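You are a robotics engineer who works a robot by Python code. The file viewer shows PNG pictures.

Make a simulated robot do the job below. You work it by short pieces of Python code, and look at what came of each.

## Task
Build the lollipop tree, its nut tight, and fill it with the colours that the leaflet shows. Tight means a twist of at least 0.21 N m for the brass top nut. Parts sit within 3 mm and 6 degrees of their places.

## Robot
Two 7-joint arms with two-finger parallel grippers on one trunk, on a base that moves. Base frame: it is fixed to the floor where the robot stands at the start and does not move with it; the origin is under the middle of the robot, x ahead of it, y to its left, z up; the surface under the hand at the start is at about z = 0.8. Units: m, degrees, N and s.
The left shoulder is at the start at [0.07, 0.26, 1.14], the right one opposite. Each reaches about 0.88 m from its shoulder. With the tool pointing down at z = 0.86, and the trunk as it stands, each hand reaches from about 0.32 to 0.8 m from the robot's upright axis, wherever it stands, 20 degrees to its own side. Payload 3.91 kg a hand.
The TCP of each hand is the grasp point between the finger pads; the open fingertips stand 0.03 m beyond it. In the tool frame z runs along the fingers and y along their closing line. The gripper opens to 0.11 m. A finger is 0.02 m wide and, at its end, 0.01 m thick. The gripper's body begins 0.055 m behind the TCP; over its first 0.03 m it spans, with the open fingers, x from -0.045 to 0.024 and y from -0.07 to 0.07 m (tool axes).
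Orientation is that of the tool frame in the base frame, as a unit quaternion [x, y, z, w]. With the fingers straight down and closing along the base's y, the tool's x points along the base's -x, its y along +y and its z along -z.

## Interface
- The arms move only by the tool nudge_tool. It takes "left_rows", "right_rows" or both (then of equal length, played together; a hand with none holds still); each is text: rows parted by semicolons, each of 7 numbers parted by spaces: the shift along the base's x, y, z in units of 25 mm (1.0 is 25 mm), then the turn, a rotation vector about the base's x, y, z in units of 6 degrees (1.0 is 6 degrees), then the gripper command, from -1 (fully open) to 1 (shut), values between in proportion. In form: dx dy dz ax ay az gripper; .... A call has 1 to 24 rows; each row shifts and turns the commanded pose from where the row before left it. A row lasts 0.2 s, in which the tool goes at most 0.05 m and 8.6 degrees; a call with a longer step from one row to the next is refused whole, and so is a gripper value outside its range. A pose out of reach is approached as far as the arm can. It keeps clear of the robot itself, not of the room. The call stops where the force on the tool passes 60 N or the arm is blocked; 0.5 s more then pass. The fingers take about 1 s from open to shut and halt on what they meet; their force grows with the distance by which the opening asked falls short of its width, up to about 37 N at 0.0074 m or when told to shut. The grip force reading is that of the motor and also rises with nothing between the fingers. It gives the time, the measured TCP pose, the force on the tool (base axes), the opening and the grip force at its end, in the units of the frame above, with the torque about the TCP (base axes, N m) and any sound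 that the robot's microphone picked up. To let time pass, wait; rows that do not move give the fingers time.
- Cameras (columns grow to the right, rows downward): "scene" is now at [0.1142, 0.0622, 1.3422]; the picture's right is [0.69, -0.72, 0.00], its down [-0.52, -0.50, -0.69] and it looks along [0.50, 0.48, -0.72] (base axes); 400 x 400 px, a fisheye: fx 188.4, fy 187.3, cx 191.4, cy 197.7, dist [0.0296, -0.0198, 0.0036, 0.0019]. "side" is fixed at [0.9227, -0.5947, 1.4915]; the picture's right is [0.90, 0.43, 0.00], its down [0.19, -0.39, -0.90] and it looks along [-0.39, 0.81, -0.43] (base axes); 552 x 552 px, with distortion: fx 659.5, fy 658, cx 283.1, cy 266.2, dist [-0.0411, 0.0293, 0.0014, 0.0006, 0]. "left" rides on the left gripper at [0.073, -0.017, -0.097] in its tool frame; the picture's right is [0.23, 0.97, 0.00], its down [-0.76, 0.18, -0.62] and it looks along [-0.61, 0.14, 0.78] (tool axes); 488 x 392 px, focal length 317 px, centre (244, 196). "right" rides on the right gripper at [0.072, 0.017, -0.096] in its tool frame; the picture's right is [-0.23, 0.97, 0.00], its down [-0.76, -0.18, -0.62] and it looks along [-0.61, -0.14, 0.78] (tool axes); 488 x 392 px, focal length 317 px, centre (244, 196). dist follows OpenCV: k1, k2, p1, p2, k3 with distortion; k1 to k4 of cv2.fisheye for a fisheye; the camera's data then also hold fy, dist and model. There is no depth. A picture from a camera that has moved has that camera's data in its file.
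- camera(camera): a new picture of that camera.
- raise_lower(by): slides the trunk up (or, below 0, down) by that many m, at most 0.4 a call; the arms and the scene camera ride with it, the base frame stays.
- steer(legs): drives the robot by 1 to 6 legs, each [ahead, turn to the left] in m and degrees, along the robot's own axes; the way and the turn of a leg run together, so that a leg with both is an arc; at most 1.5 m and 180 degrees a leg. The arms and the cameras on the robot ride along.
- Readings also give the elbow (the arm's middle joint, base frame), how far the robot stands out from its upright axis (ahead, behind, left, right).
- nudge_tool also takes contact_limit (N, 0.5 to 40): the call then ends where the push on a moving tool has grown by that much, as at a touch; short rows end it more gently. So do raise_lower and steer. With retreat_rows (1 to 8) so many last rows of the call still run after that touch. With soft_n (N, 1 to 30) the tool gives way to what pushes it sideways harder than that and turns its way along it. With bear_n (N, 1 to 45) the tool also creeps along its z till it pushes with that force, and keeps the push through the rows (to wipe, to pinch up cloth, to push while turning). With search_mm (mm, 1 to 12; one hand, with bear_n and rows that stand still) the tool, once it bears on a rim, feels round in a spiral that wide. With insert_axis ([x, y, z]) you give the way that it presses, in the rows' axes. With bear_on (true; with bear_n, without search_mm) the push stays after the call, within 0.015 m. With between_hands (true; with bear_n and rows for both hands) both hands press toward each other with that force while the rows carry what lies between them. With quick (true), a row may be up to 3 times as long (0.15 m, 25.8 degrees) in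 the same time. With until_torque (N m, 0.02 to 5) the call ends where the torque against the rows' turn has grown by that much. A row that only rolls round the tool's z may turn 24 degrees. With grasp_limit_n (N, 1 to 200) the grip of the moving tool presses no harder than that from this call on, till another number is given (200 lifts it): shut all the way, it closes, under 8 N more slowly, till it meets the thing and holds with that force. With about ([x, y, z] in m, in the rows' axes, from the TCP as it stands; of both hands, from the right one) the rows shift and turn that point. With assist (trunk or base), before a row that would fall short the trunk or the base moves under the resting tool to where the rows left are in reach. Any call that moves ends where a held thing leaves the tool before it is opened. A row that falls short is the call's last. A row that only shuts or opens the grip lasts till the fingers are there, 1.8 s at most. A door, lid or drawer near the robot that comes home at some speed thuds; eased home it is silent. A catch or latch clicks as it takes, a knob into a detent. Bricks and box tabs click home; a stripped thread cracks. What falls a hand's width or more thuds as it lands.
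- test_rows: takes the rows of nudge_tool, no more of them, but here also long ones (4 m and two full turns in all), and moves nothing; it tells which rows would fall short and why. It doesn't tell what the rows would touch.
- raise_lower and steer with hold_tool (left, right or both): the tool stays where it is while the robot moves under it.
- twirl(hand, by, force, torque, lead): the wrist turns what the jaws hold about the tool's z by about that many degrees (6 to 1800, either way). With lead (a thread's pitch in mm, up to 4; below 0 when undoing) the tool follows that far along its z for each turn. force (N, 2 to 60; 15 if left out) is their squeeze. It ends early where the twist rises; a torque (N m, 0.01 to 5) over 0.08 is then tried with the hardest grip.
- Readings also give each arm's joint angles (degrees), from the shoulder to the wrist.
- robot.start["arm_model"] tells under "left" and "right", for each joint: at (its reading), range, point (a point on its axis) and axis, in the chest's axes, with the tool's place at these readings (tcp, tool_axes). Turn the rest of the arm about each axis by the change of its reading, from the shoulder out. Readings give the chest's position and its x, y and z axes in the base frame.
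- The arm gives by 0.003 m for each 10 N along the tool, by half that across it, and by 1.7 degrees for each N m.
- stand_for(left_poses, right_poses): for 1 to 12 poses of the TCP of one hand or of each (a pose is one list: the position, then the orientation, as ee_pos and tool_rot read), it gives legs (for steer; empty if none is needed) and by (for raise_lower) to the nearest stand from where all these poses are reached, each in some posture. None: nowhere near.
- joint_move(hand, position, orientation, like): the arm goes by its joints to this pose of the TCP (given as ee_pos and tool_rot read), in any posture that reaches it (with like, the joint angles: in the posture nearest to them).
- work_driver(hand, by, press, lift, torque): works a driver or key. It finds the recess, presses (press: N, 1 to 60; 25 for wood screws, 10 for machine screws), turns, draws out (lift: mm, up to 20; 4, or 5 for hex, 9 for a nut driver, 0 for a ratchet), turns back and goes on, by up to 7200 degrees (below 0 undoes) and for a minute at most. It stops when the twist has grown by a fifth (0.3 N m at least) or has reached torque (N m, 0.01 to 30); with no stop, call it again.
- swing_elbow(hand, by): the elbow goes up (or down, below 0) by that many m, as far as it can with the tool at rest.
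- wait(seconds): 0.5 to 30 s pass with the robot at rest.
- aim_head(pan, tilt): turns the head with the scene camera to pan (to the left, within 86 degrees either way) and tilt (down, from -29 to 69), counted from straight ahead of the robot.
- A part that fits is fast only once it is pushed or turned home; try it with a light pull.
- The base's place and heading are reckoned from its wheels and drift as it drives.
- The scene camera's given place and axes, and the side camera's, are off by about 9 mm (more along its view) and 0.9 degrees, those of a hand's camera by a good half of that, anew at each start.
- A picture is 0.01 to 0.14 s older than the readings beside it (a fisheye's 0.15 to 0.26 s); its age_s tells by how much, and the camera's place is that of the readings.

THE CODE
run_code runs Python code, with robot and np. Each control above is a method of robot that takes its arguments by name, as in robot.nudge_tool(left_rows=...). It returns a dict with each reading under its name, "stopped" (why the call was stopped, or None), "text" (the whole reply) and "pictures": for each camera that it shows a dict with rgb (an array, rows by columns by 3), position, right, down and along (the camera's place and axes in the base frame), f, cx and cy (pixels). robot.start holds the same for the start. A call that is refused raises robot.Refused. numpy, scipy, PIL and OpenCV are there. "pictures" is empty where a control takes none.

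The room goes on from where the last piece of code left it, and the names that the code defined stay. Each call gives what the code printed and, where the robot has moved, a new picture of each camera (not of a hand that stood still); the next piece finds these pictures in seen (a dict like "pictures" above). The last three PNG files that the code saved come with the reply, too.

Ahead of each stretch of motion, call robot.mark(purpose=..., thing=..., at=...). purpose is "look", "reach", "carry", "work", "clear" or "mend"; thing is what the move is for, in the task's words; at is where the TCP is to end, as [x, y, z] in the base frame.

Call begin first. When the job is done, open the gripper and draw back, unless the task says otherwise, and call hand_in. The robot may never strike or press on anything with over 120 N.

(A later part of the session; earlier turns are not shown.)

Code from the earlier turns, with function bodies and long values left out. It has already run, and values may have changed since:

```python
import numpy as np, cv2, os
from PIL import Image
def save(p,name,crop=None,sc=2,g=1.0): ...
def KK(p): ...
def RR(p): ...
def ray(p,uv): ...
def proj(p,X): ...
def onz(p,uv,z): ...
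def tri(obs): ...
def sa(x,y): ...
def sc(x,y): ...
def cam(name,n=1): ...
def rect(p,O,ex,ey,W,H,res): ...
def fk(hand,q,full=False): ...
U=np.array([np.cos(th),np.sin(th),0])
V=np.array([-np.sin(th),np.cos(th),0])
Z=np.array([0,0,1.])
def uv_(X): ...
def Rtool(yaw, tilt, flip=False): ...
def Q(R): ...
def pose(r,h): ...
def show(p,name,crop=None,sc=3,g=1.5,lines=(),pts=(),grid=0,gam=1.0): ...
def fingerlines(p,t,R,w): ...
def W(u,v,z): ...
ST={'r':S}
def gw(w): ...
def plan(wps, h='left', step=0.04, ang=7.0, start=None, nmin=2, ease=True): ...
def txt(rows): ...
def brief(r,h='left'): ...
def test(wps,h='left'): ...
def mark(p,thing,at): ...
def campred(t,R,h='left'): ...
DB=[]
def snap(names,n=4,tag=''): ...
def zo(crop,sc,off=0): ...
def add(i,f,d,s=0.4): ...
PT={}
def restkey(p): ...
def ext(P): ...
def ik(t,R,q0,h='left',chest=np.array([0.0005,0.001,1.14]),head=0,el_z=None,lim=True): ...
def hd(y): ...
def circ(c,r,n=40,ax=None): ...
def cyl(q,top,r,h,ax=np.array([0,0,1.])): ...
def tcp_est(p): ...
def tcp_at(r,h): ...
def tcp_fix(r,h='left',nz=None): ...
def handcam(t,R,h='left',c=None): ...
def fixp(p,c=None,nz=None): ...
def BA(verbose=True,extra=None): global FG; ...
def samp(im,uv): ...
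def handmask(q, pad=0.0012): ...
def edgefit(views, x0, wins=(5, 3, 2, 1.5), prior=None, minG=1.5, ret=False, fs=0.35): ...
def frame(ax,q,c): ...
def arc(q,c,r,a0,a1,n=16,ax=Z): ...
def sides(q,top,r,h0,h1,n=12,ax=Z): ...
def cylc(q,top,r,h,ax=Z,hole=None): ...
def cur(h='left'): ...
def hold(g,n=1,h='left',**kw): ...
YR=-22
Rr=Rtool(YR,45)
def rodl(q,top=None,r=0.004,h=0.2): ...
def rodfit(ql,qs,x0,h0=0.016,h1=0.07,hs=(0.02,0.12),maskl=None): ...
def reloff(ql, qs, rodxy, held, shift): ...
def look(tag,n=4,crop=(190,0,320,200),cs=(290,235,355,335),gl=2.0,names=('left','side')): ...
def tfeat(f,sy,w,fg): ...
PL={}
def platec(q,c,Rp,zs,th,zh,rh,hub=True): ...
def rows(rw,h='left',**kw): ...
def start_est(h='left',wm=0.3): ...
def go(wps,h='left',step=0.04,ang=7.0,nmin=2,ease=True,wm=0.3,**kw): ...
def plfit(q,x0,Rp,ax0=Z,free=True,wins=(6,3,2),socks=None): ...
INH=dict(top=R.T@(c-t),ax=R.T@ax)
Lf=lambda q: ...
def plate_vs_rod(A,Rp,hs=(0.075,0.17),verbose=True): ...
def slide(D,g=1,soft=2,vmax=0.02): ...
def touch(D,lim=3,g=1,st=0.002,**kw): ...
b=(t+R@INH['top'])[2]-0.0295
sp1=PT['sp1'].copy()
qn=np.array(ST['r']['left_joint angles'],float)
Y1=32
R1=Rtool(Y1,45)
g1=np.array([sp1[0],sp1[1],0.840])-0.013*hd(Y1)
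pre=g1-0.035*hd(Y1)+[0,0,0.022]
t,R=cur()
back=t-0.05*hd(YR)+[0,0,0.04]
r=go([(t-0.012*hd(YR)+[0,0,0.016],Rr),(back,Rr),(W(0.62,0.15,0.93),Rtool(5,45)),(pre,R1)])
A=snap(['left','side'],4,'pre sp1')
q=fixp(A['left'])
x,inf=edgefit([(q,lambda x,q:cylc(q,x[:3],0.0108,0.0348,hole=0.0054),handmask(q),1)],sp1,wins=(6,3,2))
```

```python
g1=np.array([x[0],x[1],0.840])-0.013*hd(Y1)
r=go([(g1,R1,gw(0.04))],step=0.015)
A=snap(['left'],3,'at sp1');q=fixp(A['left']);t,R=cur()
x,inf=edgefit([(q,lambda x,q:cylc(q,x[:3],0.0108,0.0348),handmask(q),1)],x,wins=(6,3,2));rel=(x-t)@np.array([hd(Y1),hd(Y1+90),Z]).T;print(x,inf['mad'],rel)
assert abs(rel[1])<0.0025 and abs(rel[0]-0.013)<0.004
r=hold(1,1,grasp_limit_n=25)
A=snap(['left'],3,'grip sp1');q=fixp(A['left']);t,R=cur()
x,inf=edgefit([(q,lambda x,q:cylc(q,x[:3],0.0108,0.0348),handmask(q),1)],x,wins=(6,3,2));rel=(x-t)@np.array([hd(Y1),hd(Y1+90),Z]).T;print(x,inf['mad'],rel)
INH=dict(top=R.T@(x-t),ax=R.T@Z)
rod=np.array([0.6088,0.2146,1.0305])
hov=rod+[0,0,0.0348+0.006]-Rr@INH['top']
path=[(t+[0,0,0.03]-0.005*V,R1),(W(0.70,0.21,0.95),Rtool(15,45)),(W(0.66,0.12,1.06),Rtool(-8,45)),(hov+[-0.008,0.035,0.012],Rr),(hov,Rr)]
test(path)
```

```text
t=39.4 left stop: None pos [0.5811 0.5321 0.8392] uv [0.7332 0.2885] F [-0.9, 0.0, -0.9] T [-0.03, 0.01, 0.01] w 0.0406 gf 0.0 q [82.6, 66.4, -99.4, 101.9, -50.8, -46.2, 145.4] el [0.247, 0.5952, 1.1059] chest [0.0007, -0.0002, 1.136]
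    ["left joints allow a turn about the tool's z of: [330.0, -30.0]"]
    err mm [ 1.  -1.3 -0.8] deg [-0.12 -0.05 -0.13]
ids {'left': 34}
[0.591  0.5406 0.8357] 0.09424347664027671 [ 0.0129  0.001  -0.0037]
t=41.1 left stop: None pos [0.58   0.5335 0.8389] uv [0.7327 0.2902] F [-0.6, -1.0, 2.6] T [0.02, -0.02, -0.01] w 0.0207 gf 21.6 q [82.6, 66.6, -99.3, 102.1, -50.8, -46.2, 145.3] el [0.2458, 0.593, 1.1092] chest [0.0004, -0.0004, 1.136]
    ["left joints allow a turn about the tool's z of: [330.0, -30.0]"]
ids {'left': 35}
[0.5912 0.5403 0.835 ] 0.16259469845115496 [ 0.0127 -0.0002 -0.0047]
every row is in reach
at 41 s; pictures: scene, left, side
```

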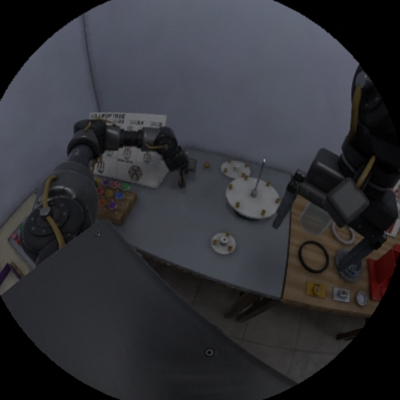

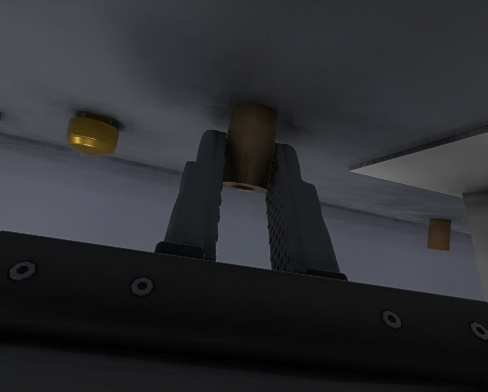

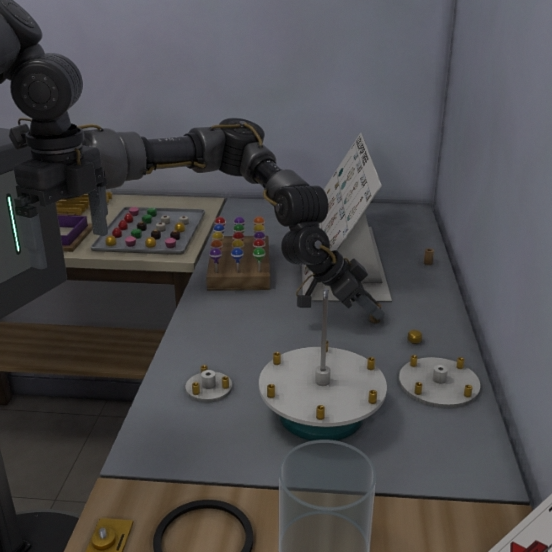

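```python
mark('carry','second spacer',hov-[0,0,0.15])
r=go(path,step=0.04)
def spacer_vs_rod(A,h0=0.018,h1=0.06,hs=(0.03,0.11)):
    t,R=cur();ql,qs=fixp(A['left']),fixp(A['side']);ax=R@INH['ax']
    x,inf=edgefit([(ql,lambda x,q:cylc(q,x[:3],0.0108,0.0348,ax),handmask(ql),1)],t+R@INH['top'],wins=(4,2),prior=lambda x:(x-t-R@INH['top'])*300)
    top=x;bot=top-0.0348*ax
    xr,inf=rodfit(ql,qs,rod[:2],h0,h1,hs)
    xs,inf2=edgefit([(qs,lambda x,q:sides(q,top+x[0]*q['right']+x[1]*Z,.0108,0.029,0.034,6,ax)+[arc(q,top+x[0]*q['right']+x[1]*Z-0.0348*ax,.0108,-80,80,20,ax)],None,1)],[0,0],wins=(3,2))
    off=reloff(ql,qs,xr[:2],bot,xs[0]);print('rod',xr,'bot',bot,'side shift',xs,'off',off,'kin',rod-bot)
    a=show(ql,None,(190,0,320,200),5,2.0,cylc(ql,top,.0108,.0348,ax)+cyl(ql,np.r_[xr[:2],1.031],xr[2],.08),grid=10)
    b=show(qs,None,(290,235,355,335),10,1.6,cylc(qs,top+xs[0]*qs['right']+xs[1]*Z,.0108,.0348,ax)+cyl(qs,np.r_[xr[:2],1.031],xr[2],.2),grid=10)
    Image.fromarray(np.hstack([a,b])).save('a.png');return off
A=snap(['left','side'],6,'hover sp1');off=spacer_vs_rod(A)
```

```text
t=44.0 left stop: None pos [0.5979 0.2191 1.0743] uv [ 0.6367 -0.0097] F [0.0, 1.0, -1.1] T [-0.03, 0.0, -0.06] w 0.0207 gf 21.9 q [106.2, 45.2, -84.1, 116.4, -71.4, -16.6, 138.7] el [0.3441, 0.507, 1.2214] chest [0.0007, -0.0006, 1.139]
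    ["left joints allow a turn about the tool's z of: [310.0, -30.0]"]
    err mm [ 0.8 -0.4 -1.6] deg [-0.1  -0.01  0.24]
ids {'left': 36, 'side': 37}
rod [0.608  0.2147 0.0038] bot [0.6088 0.2144 1.0358] side shift [-0.0012 -0.    ] off [ 0.0006 -0.0001] kin [-0.      0.0002 -0.0053]
at 44 s; pictures: scene, left, side, a.png
```

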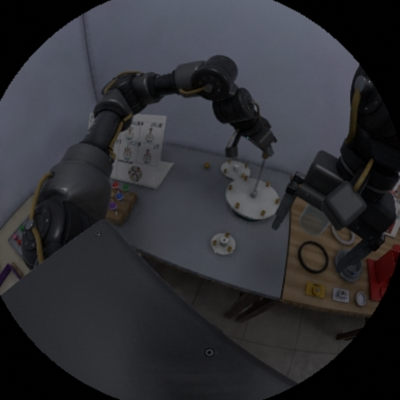

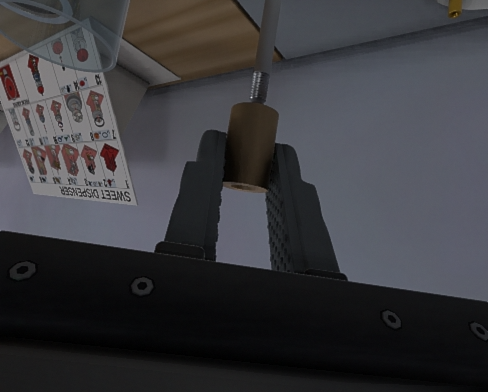

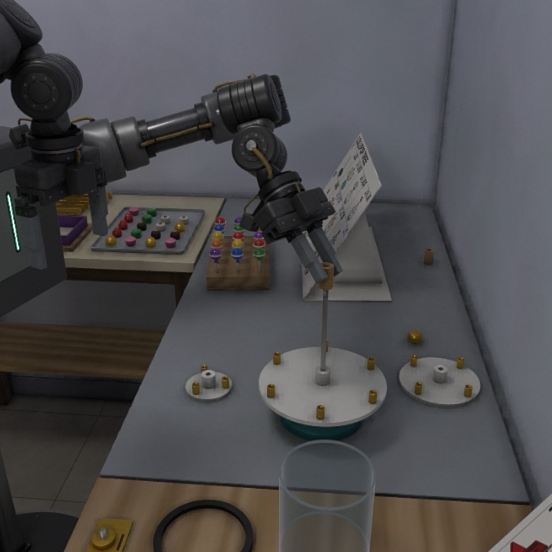

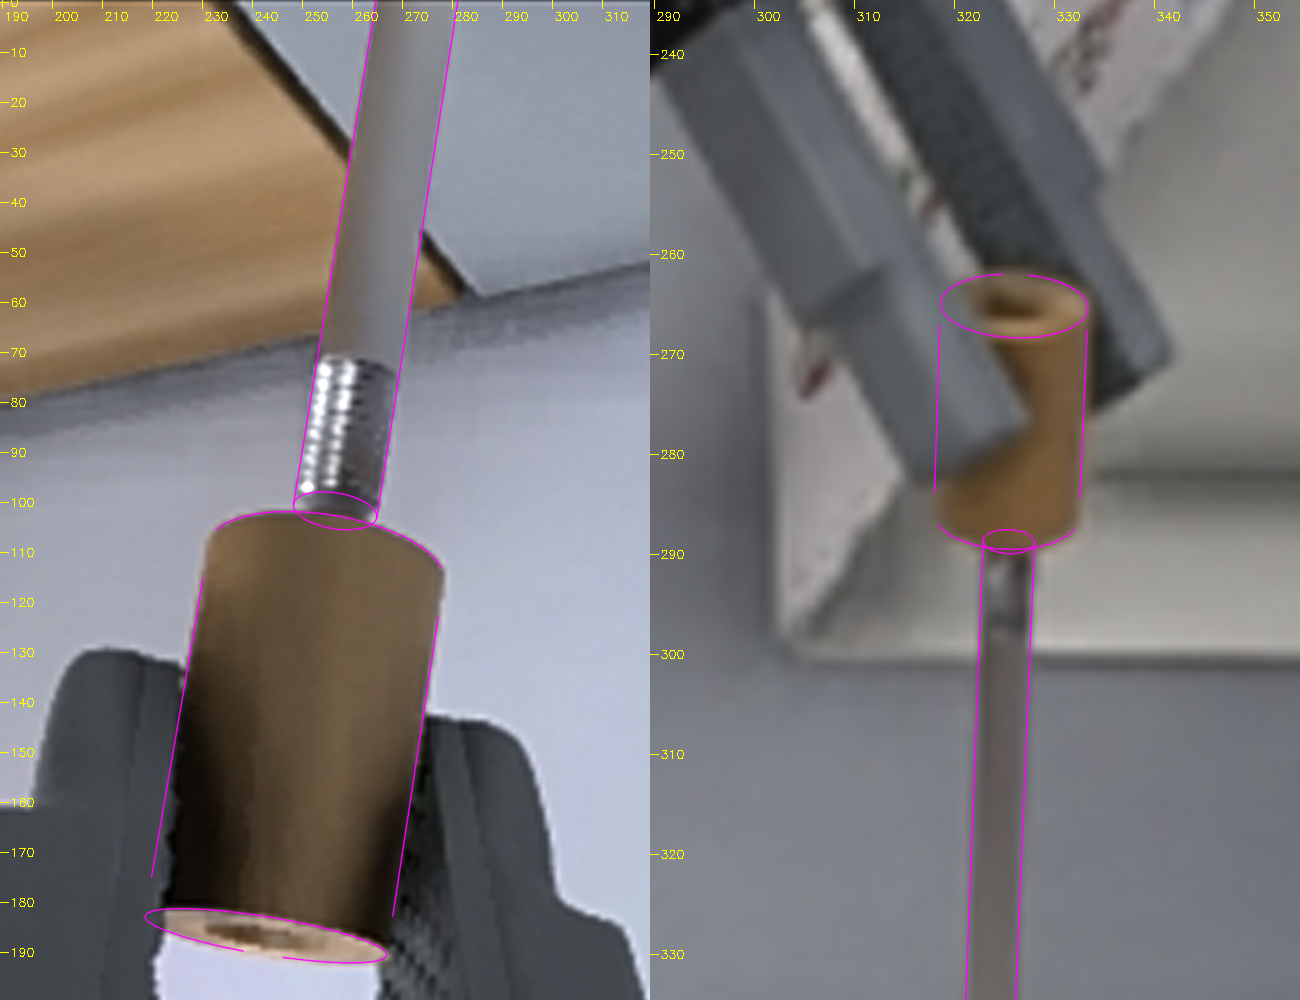

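```python
r=touch(0.016,st=0.004)
assert not r['stopped']
t,R=cur();b=(t+R@INH['top'])[2]-0.0348
r=slide(b-0.8865-0.005,vmax=0.024)
t,R=cur();print('bottom',t+R@INH['top']-[0,0,.0348])
assert not r['stopped'] and np.hypot(*r['left_contact_force'][:2])<3
r=touch(0.012);t,R=cur();print('bottom',t+R@INH['top']-[0,0,.0348])
A=look('sp1 seated',crop=(130,20,370,220),cs=(250,300,400,445))
def sockc(q,top,r=0.0057,h=0.0185): return sides(q,top,r,0.003,h-0.002,8)+[arc(q,top-[0,0,h],r,-70,70,8)]
def platepose(q,c0,zs,Rp,rs,angs,wins=(4,2,1.5),rim=(-130,130)):
    def m(x,q):
        L=[arc(q,np.r_[x[:2],zs],Rp,*rim,60)]
        for a in angs: L+=sockc(q,np.r_[x[:2],zs+0.0185]+rs*hd(a+x[2]*100))
        return L
    x,inf=edgefit([(q,m,None,1)],[c0[0],c0[1],0],wins=wins);return x[:2],x[2]*100,inf,m(x,q)
qs=fixp(DB[33]);c,da,inf,L=platepose(qs,rod,0.8635,0.1023,0.09,[-9,51,171,231,291]);print(c,da,inf['mad'])
show(qs,'b.png',(250,330,400,445),7,1.5,L)
```

```text
t=45.2 left stop: None pos [0.5968 0.2199 1.0581] uv [ 0.636  -0.0086] F [0.1, -0.1, 0.2] T [0.0, 0.0, 0.01] w 0.0207 gf 21.7 q [104.1, 45.5, -84.5, 117.1, -70.2, -18.6, 138.2] el [0.3478, 0.51, 1.2119] chest [0.001, -0.0006, 1.139]
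    ["left joints allow a turn about the tool's z of: [310.0, -30.0]"]
t=47.1 left stop: None pos [0.5963 0.2185 0.9303] uv [ 0.635  -0.0097] F [0.2, -0.4, -0.3] T [0.01, 0.02, -0.01] w 0.0207 gf 21.4 q [86.7, 47.3, -87.2, 117.1, -56.9, -33.2, 126.9] el [0.3502, 0.5159, 1.1228] chest [0.0008, -0.0007, 1.1391]
    ["left joints allow a turn about the tool's z of: [300.0, -40.0]"]
bottom [0.6081 0.2136 0.8909]
t=48.6 left stop: stopped in row 5 (left hand): the force on the tool changed by as much as was asked; the commanded pose now lies on the row's line, as far along as the tool got pos [0.5965 0.2189 0.9266] uv [ 0.6353 -0.0094] F [0.3, -0.6, 1.0] T [0.02, -0.01, -0.01] w 0.0207 gf 21.8 q [85.9, 47.4, -87.1, 116.9, -56.4, -33.6, 126.2] el [0.3471, 0.5177, 1.1211] chest [0.0007, -0.0007, 1.139]
    ["left joints allow a turn about the tool's z of: [300.0, -50.0]", "stopped in row 5 (left hand): the force on the tool changed by as much as was asked; the commanded pose now lies on the row's line, as far along as the tool got"]
bottom [0.6083 0.214  0.8871]
ids {'left': 38, 'side': 39}
[0.6089 0.2138] -0.24591866414201685 0.13147014601391824
at 49 s; pictures: scene, left, side, b.png
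```

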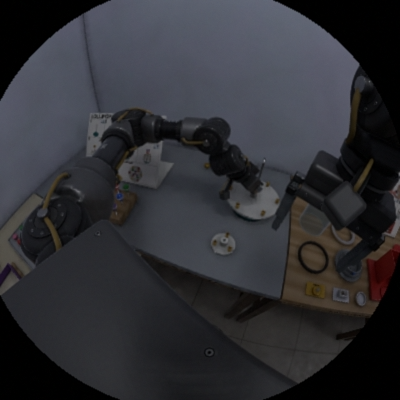

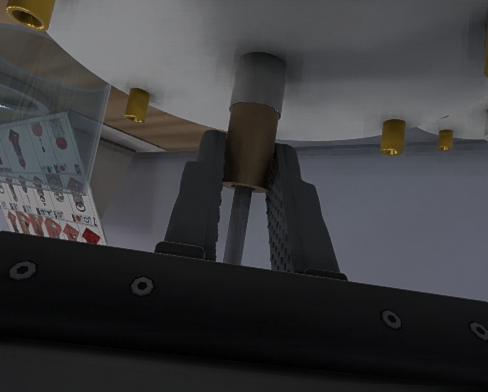

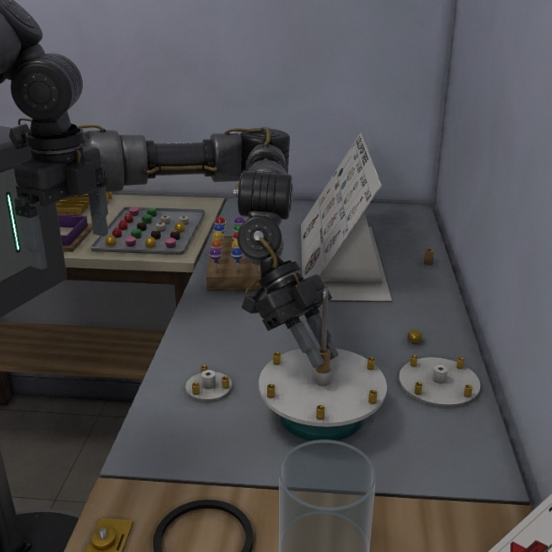

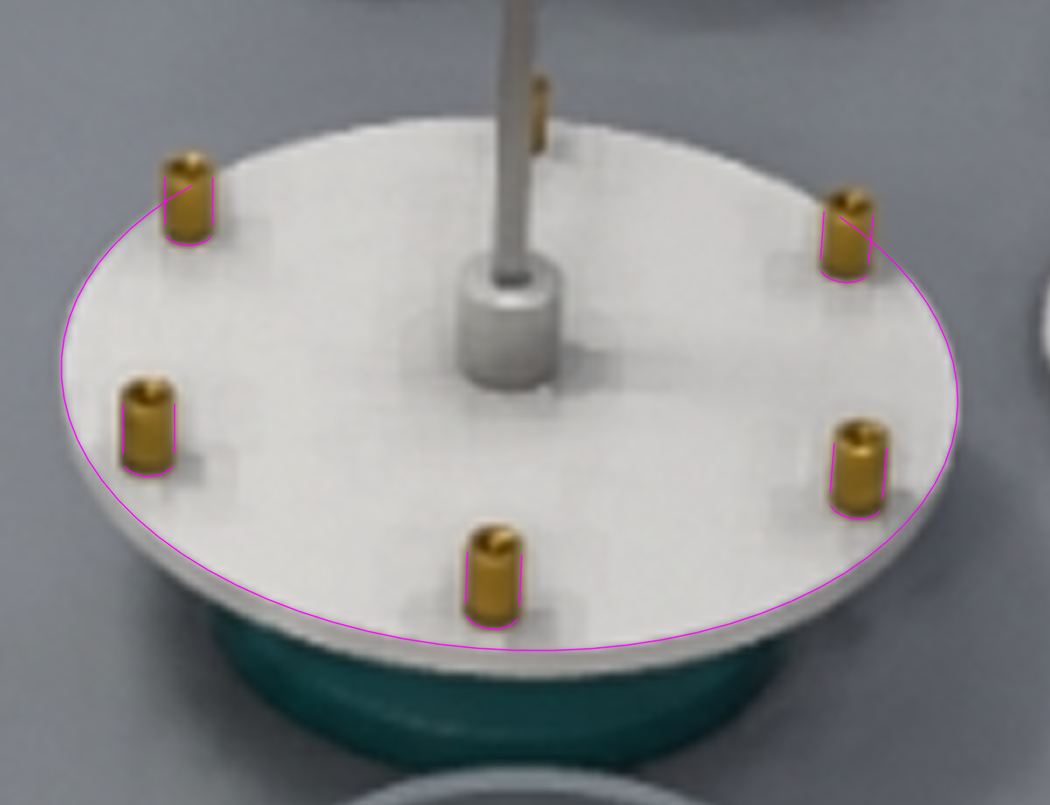

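```python
mh=PL['mid'];gm=np.array([mh[0],mh[1],0.840])-0.012*hd(YR);pre=gm-0.012*hd(YR)+[0,0,0.032]
t,R=cur();back=t-0.055*hd(YR)+[0,0,0.012]
path=[(back,Rr),(W(0.64,0.115,0.94),Rr),(W(0.76,0.125,0.915),Rr),(pre,Rr)]
test(path+[(gm,Rr)])
mark('clear','second spacer',back)
r=hold(gw(0.046),1)
mark('reach','middle plate',gm)
r=go(path)
A=snap(['left','side'],4,'pre mid');q=fixp(A['left'])
c,ax,inf,L=plfit(q,[mh[0],mh[1],0.83],mh[2],free=False);print(c,inf['n'],inf['mad'],inf['sd'])
show(q,'a.png',(0,0,488,280),3,2,L,[inf['E'][0]],grid=20)
```

```text
every row is in reach
t=49.1 left stop: None pos [0.5966 0.2189 0.9262] uv [ 0.6354 -0.0094] F [0.7, 0.2, -0.8] T [-0.01, -0.01, 0.0] w 0.046 gf 0.1 q [85.9, 47.4, -87.1, 116.9, -56.3, -33.6, 126.2] el [0.3471, 0.5177, 1.1211] chest [0.0009, -0.0007, 1.139]
    ["left joints allow a turn about the tool's z of: [300.0, -50.0]"]
t=51.8 left stop: None pos [0.7394 0.3915 0.8722] uv [0.8306 0.1005] F [-0.3, 0.1, -0.5] T [0.0, 0.02, -0.02] w 0.046 gf 0.1 q [80.5, 48.5, -88.2, 70.1, -37.9, -2.2, 86.4] el [0.3398, 0.523, 1.0934] chest [-0.0002, -0.0005, 1.1365]
    ["left joints allow a turn about the tool's z of: [290.0, -360.0]"]
    err mm [-1.1 -1.3  0.2] deg [ 0.01  0.18 -0.23]
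ids {'left': 40, 'side': 41}
[0.7637 0.3834 0.8306] [144] 0.15565907014318114 [0.0001 0.     0.    ]
at 52 s; pictures: scene, left, side, a.png
```

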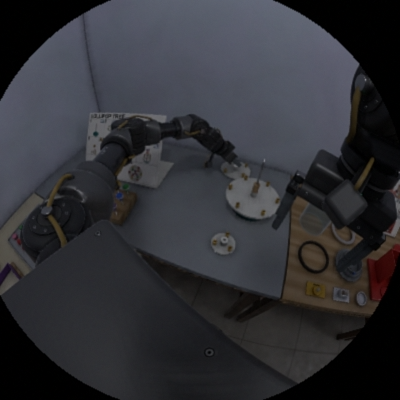

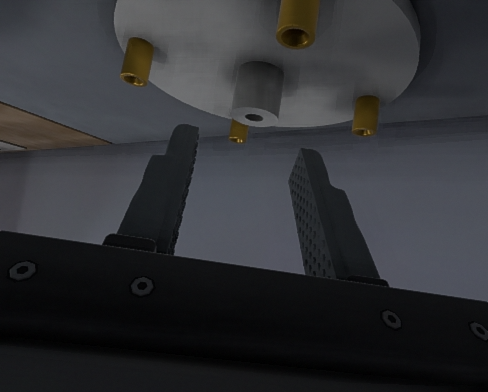

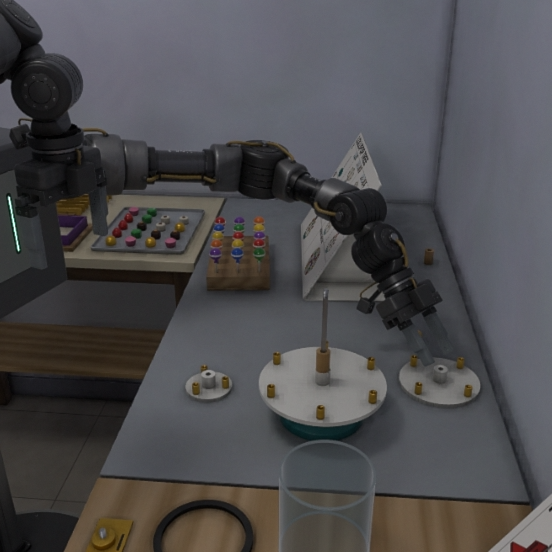

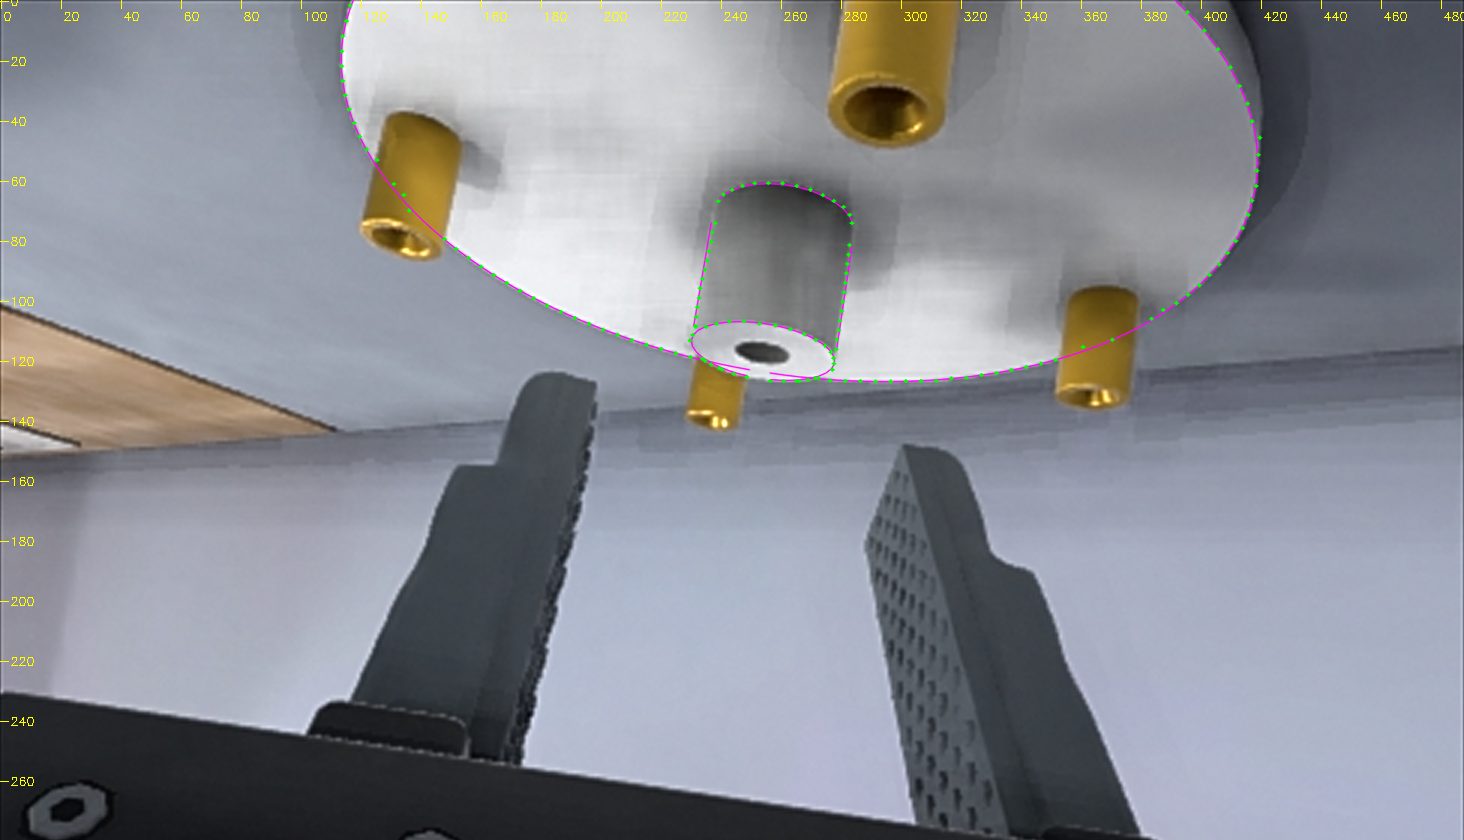

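```python
gm=np.array([c[0],c[1],c[2]+0.009])-0.012*hd(YR)
r=go([(gm+[0,0,0.012]-0.002*hd(YR),Rr),(gm,Rr,gw(0.04))],step=0.012)
A=snap(['left'],3,'at mid');q=fixp(A['left']);t,R=cur()
c,ax,inf,L=plfit(q,c,mh[2],free=False);rel=(c-t)@np.array([hd(YR),hd(YR+90),Z]).T;print(c,inf['mad'],rel)
assert abs(rel[1])<0.0025 and abs(rel[0]-0.012)<0.004 and -0.0125<rel[2]<-0.006
r=hold(1,1,grasp_limit_n=200)
A=snap(['left'],3,'grip mid');q=fixp(A['left']);t,R=cur()
c,ax,inf,L=plfit(q,c,mh[2],free=False);rel=(c-t)@np.array([hd(YR),hd(YR+90),Z]).T;print(c,inf['mad'],rel)
INH=dict(top=R.T@(c-t),ax=R.T@ax)
hov=rod+[0,0,0.0295+0.006]-Rr@INH['top']
path=[(t+[0,0,0.03]-0.004*U,Rr),(W(0.80,0.09,0.98),Rr),(W(0.75,0.06,1.075),Rr),(hov+[0.03,0.03,0.014],Rr),(hov,Rr)]
test(path)
mark('carry','middle plate',hov-[0,0,0.115])
r=go(path,step=0.035)
A=snap(['left','side'],6,'hover mid');off=plate_vs_rod(A,mh[2],hs=(0.055,0.10));print(off)
```

```text
t=53.0 left stop: None pos [0.7538 0.3882 0.8376] uv [0.8429 0.0923] F [0.2, 0.6, -0.4] T [0.02, -0.02, -0.02] w 0.04 gf 0.1 q [77.2, 44.8, -88.4, 63.4, -34.5, -0.3, 83.7] el [0.3549, 0.5062, 1.0746] chest [0.0, -0.0007, 1.1365]
    ["left joints allow a turn about the tool's z of: [290.0, -360.0]"]
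    err mm [ 1.2  0.3 -2. ] deg [-0.14  0.21 -0.17]
ids {'left': 42}
[0.764  0.3835 0.8296] 0.22301442235869906 [ 0.0115 -0.0007 -0.0093]
t=53.8 left stop: None pos [0.7524 0.3889 0.8396] uv [0.8418 0.0934] F [-1.1, 0.4, -0.2] T [0.06, -0.07, -0.01] w 0.0234 gf 37.0 q [77.3, 45.0, -88.4, 63.6, -34.6, -0.3, 83.7] el [0.3547, 0.5051, 1.0729] chest [-0.0001, -0.0006, 1.1365]
    ["left joints allow a turn about the tool's z of: [290.0, -360.0]"]
ids {'left': 43}
[0.764  0.3846 0.8305] 0.13597933008884083 [ 0.0121 -0.     -0.0098]
every row is in reach
t=56.9 left stop: None pos [0.5993 0.2207 1.0755] uv [ 0.6386 -0.0087] F [0.1, 0.3, -2.6] T [-0.03, 0.02, -0.02] w 0.0234 gf 37.1 q [106.3, 45.3, -84.5, 116.0, -70.6, -16.4, 138.0] el [0.3451, 0.5074, 1.2252] chest [0.0002, 0.0011, 1.1389]
    ["left joints allow a turn about the tool's z of: [310.0, -30.0]"]
    err mm [ 1.8  1.6 -0.2] deg [-0.22  0.01 -0.05]
ids {'left': 44, 'side': 45}
kin off mm [-1.6 -0.9 -5.9] along side-right kin -1.8, seen 0.1 tilt [-0.2   0.26] side shifts [-2.5  0.9 70.3] [-0.6  3.9]
[ 0.0002 -0.     -0.0058]
at 57 s; pictures: scene, left, side
```

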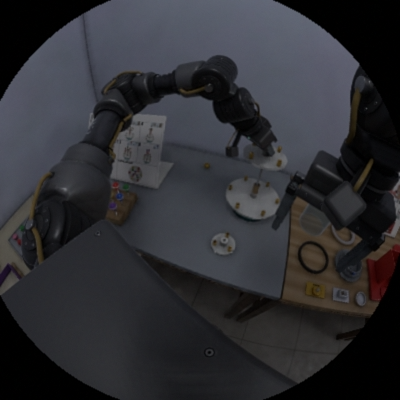

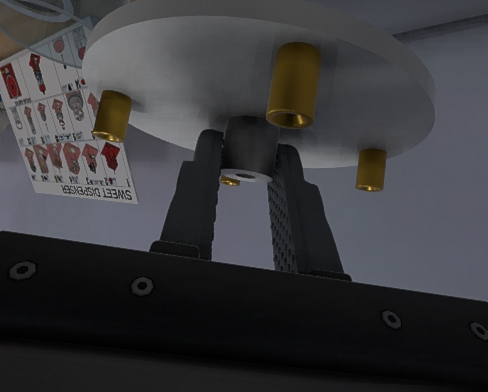

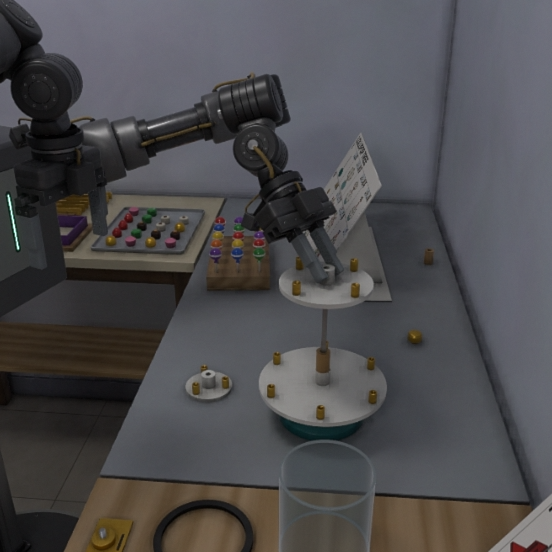

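```python
r=touch(0.018,st=0.003)
assert not r['stopped']
t,R=cur();b=(t+R@INH['top'])[2]-0.0295
r=slide(b-0.922-0.005)
t,R=cur();print('bottom',t+R@INH['top']-[0,0,.0295])
assert not r['stopped'] and np.hypot(*r['left_contact_force'][:2])<3
r=touch(0.012);t,R=cur();print('bottom',t+R@INH['top']-[0,0,.0295])
A=look('mid seated',crop=(60,0,440,220),cs=(250,280,400,445))
qs=fixp(A['side']);c,da,inf,L=platepose(qs,rod,0.9285,0.0704,0.059,[-24,246,66]);print(c,da,inf['mad'])
show(qs,'b.png',(250,290,400,445),7,1.5,L)
```

```text
t=58.7 left stop: None pos [0.599  0.2195 1.0575] uv [ 0.6379 -0.0097] F [0.4, -0.4, -1.4] T [-0.01, 0.06, -0.04] w 0.0234 gf 37.3 q [104.0, 45.7, -84.9, 116.6, -69.3, -18.5, 137.2] el [0.3454, 0.5122, 1.2116] chest [0.0003, 0.0011, 1.1389]
    ["left joints allow a turn about the tool's z of: [310.0, -30.0]"]
t=60.4 left stop: None pos [0.5989 0.2199 0.9661] uv [ 0.6379 -0.0093] F [-1.0, -1.3, -1.5] T [0.0, 0.03, -0.03] w 0.0234 gf 37.2 q [91.8, 47.2, -86.8, 117.5, -60.6, -29.1, 130.4] el [0.3503, 0.5163, 1.1526] chest [0.0002, 0.0009, 1.1389]
    ["left joints allow a turn about the tool's z of: [310.0, -40.0]"]
bottom [0.6102 0.2154 0.9269]
t=61.9 left stop: stopped in row 5 (left hand): the force on the tool changed by as much as was asked; the commanded pose now lies on the row's line, as far along as the tool got pos [0.5984 0.2197 0.9611] uv [ 0.6374 -0.0093] F [0.5, 0.4, -2.5] T [0.01, 0.04, -0.01] w 0.0234 gf 37.5 q [91.1, 47.2, -86.8, 117.4, -60.1, -29.7, 129.9] el [0.3495, 0.5174, 1.1464] chest [0.0002, 0.001, 1.1388]
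    ["left joints allow a turn about the tool's z of: [300.0, -40.0]", "stopped in row 5 (left hand): the force on the tool changed by as much as was asked; the commanded pose now lies on the row's line, as far along as the tool got"]
bottom [0.6097 0.2152 0.9219]
ids {'left': 46, 'side': 47}
[0.6085 0.2154] 0.4712793248923484 0.09343270303501784
at 62 s; pictures: scene, left, side, b.png
```

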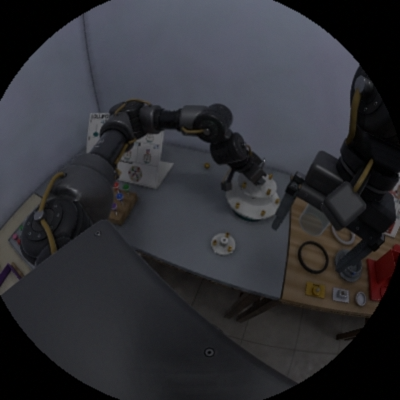

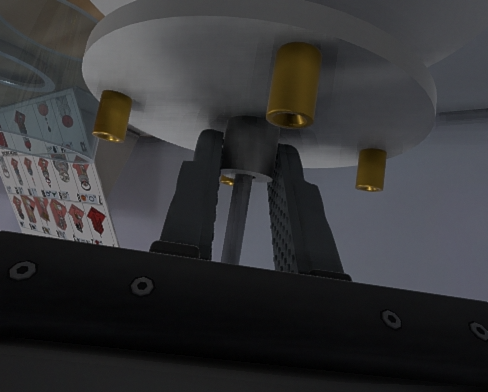

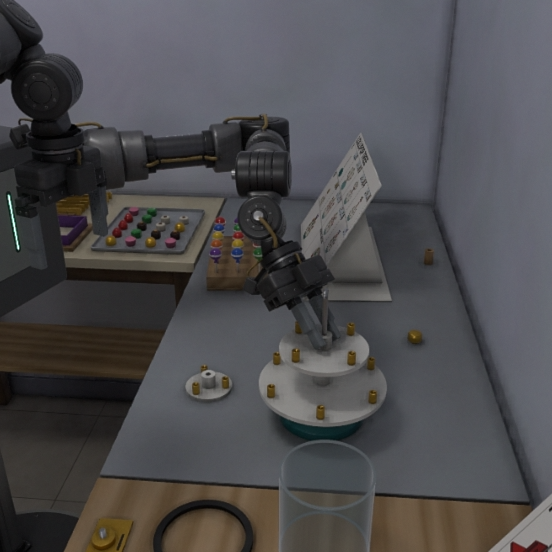

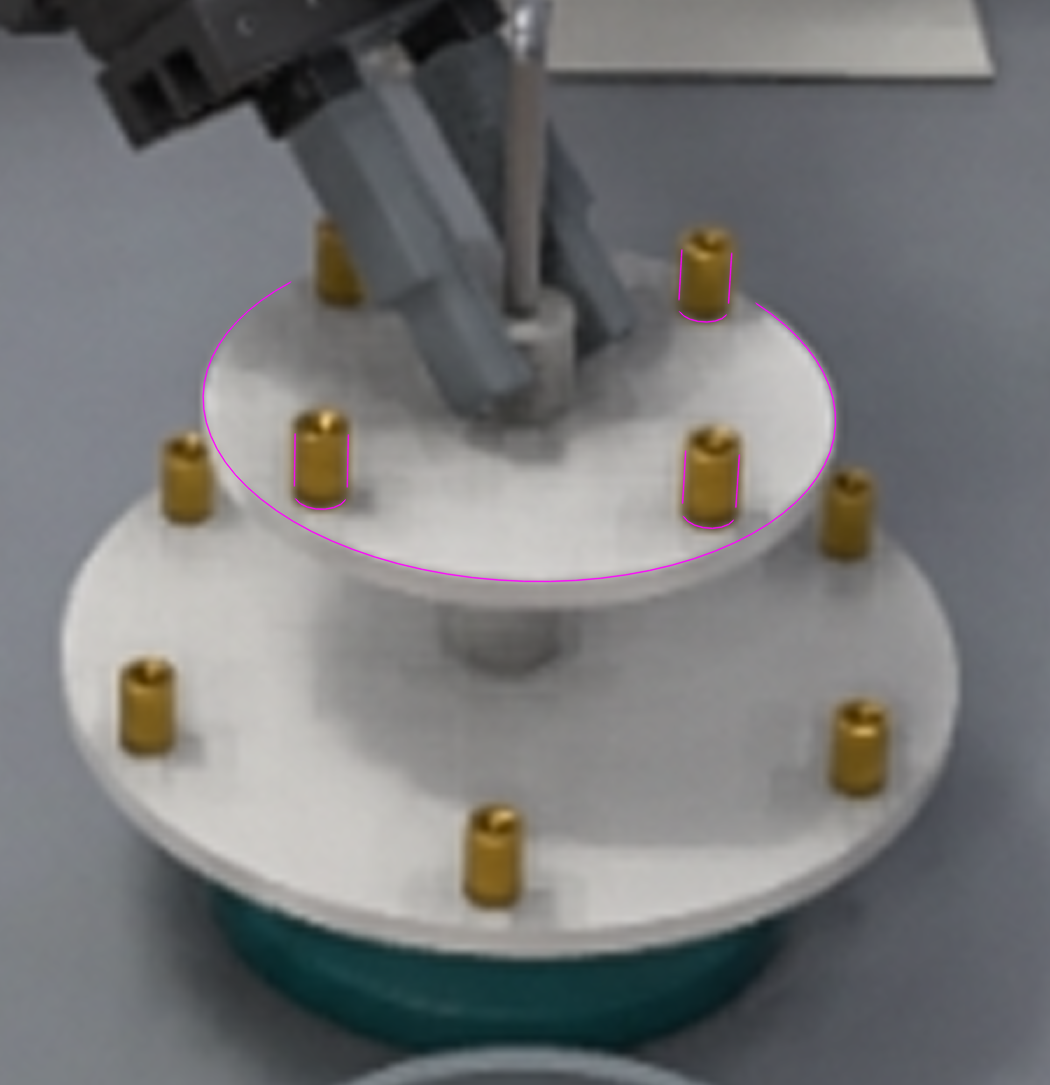

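```python
X0,e=tri([(fixp(DB[32]),(419.5,229.5)),(fixp(DB[5]),(428.5,249.5))]);print(X0,e)
vs=[(fixp(DB[i]),lambda x,q:sides(q,x[:3],.0108,0.004,0.03)+[arc(q,x[:3]-[0,0,.0348],.0108,-70,70,10),arc(q,x[:3],.0108,110,250,10)],None,1) for i in (32,35,5)]
x,inf=edgefit(vs,X0,wins=(4,2,1.5));print(x,uv_(x),inf['n'],inf['mad']);sp2=x.copy()
q=fixp(DB[5])
for n,px in [('wall',(529,498)),('wall',(490,385)),('wall',(456,280)),('wall',(436,206)),('near',(101,477)),('near',(160,345)),('near',(226,199)),('side FR',(193,256)),('side FL',(100,254))]: print(n,uv_(onz(q,px,0.8005)))
q=fixp(DB[32])
for px in [(20,119),(160,152),(280,180),(400,206)]: print('wall',uv_(onz(q,px,0.8005)))
print('supp corner',uv_(onz(q,(429,171),0.804)))
q=fixp(DB[40])
for px in [(115,143),(300,128),(480,115)]: print('wall',uv_(onz(q,px,0.8005)))
for k in ('TL','TR','foot'): print(k,uv_(PT[k]))
print('BR',uv_(tri([(fixp(DB[2]),(265.2,92.2)),(fixp(DB[5]),(302.5,298.5)),(fixp(DB[6]),(156.3,188.5))])[0]))
a=show(DB[45],None,(280,110,470,330),4.5,1.6,grid=10);b=show(DB[45],None,(0,330,180,552),4.46,2.6,grid=10)
h=min(len(a),len(b));Image.fromarray(np.hstack([a[:h],b[:h]])).save('a.png')
```

```text
[0.6173 0.8577 0.836 ] [array([0.2, 0.3]), array([0.1, 0.2])]
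[0.6188 0.8585 0.8352] [0.8854 0.5797 0.8352] [44, 44, 41] 0.2827839641005665
wall [ 0.9422 -0.1814  0.8005]
wall [0.9393 0.0847 0.8005]
wall [0.9405 0.4933 0.8005]
wall [0.9543 0.9818 0.8005]
near [ 0.3335 -0.1964  0.8005]
near [0.3303 0.1569 0.8005]
near [0.3239 0.9762 0.8005]
side FR [0.3095 0.5623 0.8005]
side FL [0.0762 0.5514 0.8005]
wall [0.9408 0.1221 0.8005]
wall [0.9445 0.2583 0.8005]
wall [0.947  0.4104 0.8005]
wall [0.9367 0.5975 0.8005]
supp corner [0.7696 0.4583 0.804 ]
wall [ 0.9409 -0.1847  0.8005]
wall [0.9391 0.0646 0.8005]
wall [0.9406 0.1762 0.8005]
TL [0.7119 0.7882 1.0652]
TR [0.7435 0.3698 1.0652]
foot [0.7845 0.3746 0.8037]
BR [0.5924 0.3609 0.8051]
at 62 s; pictures: a.png
```

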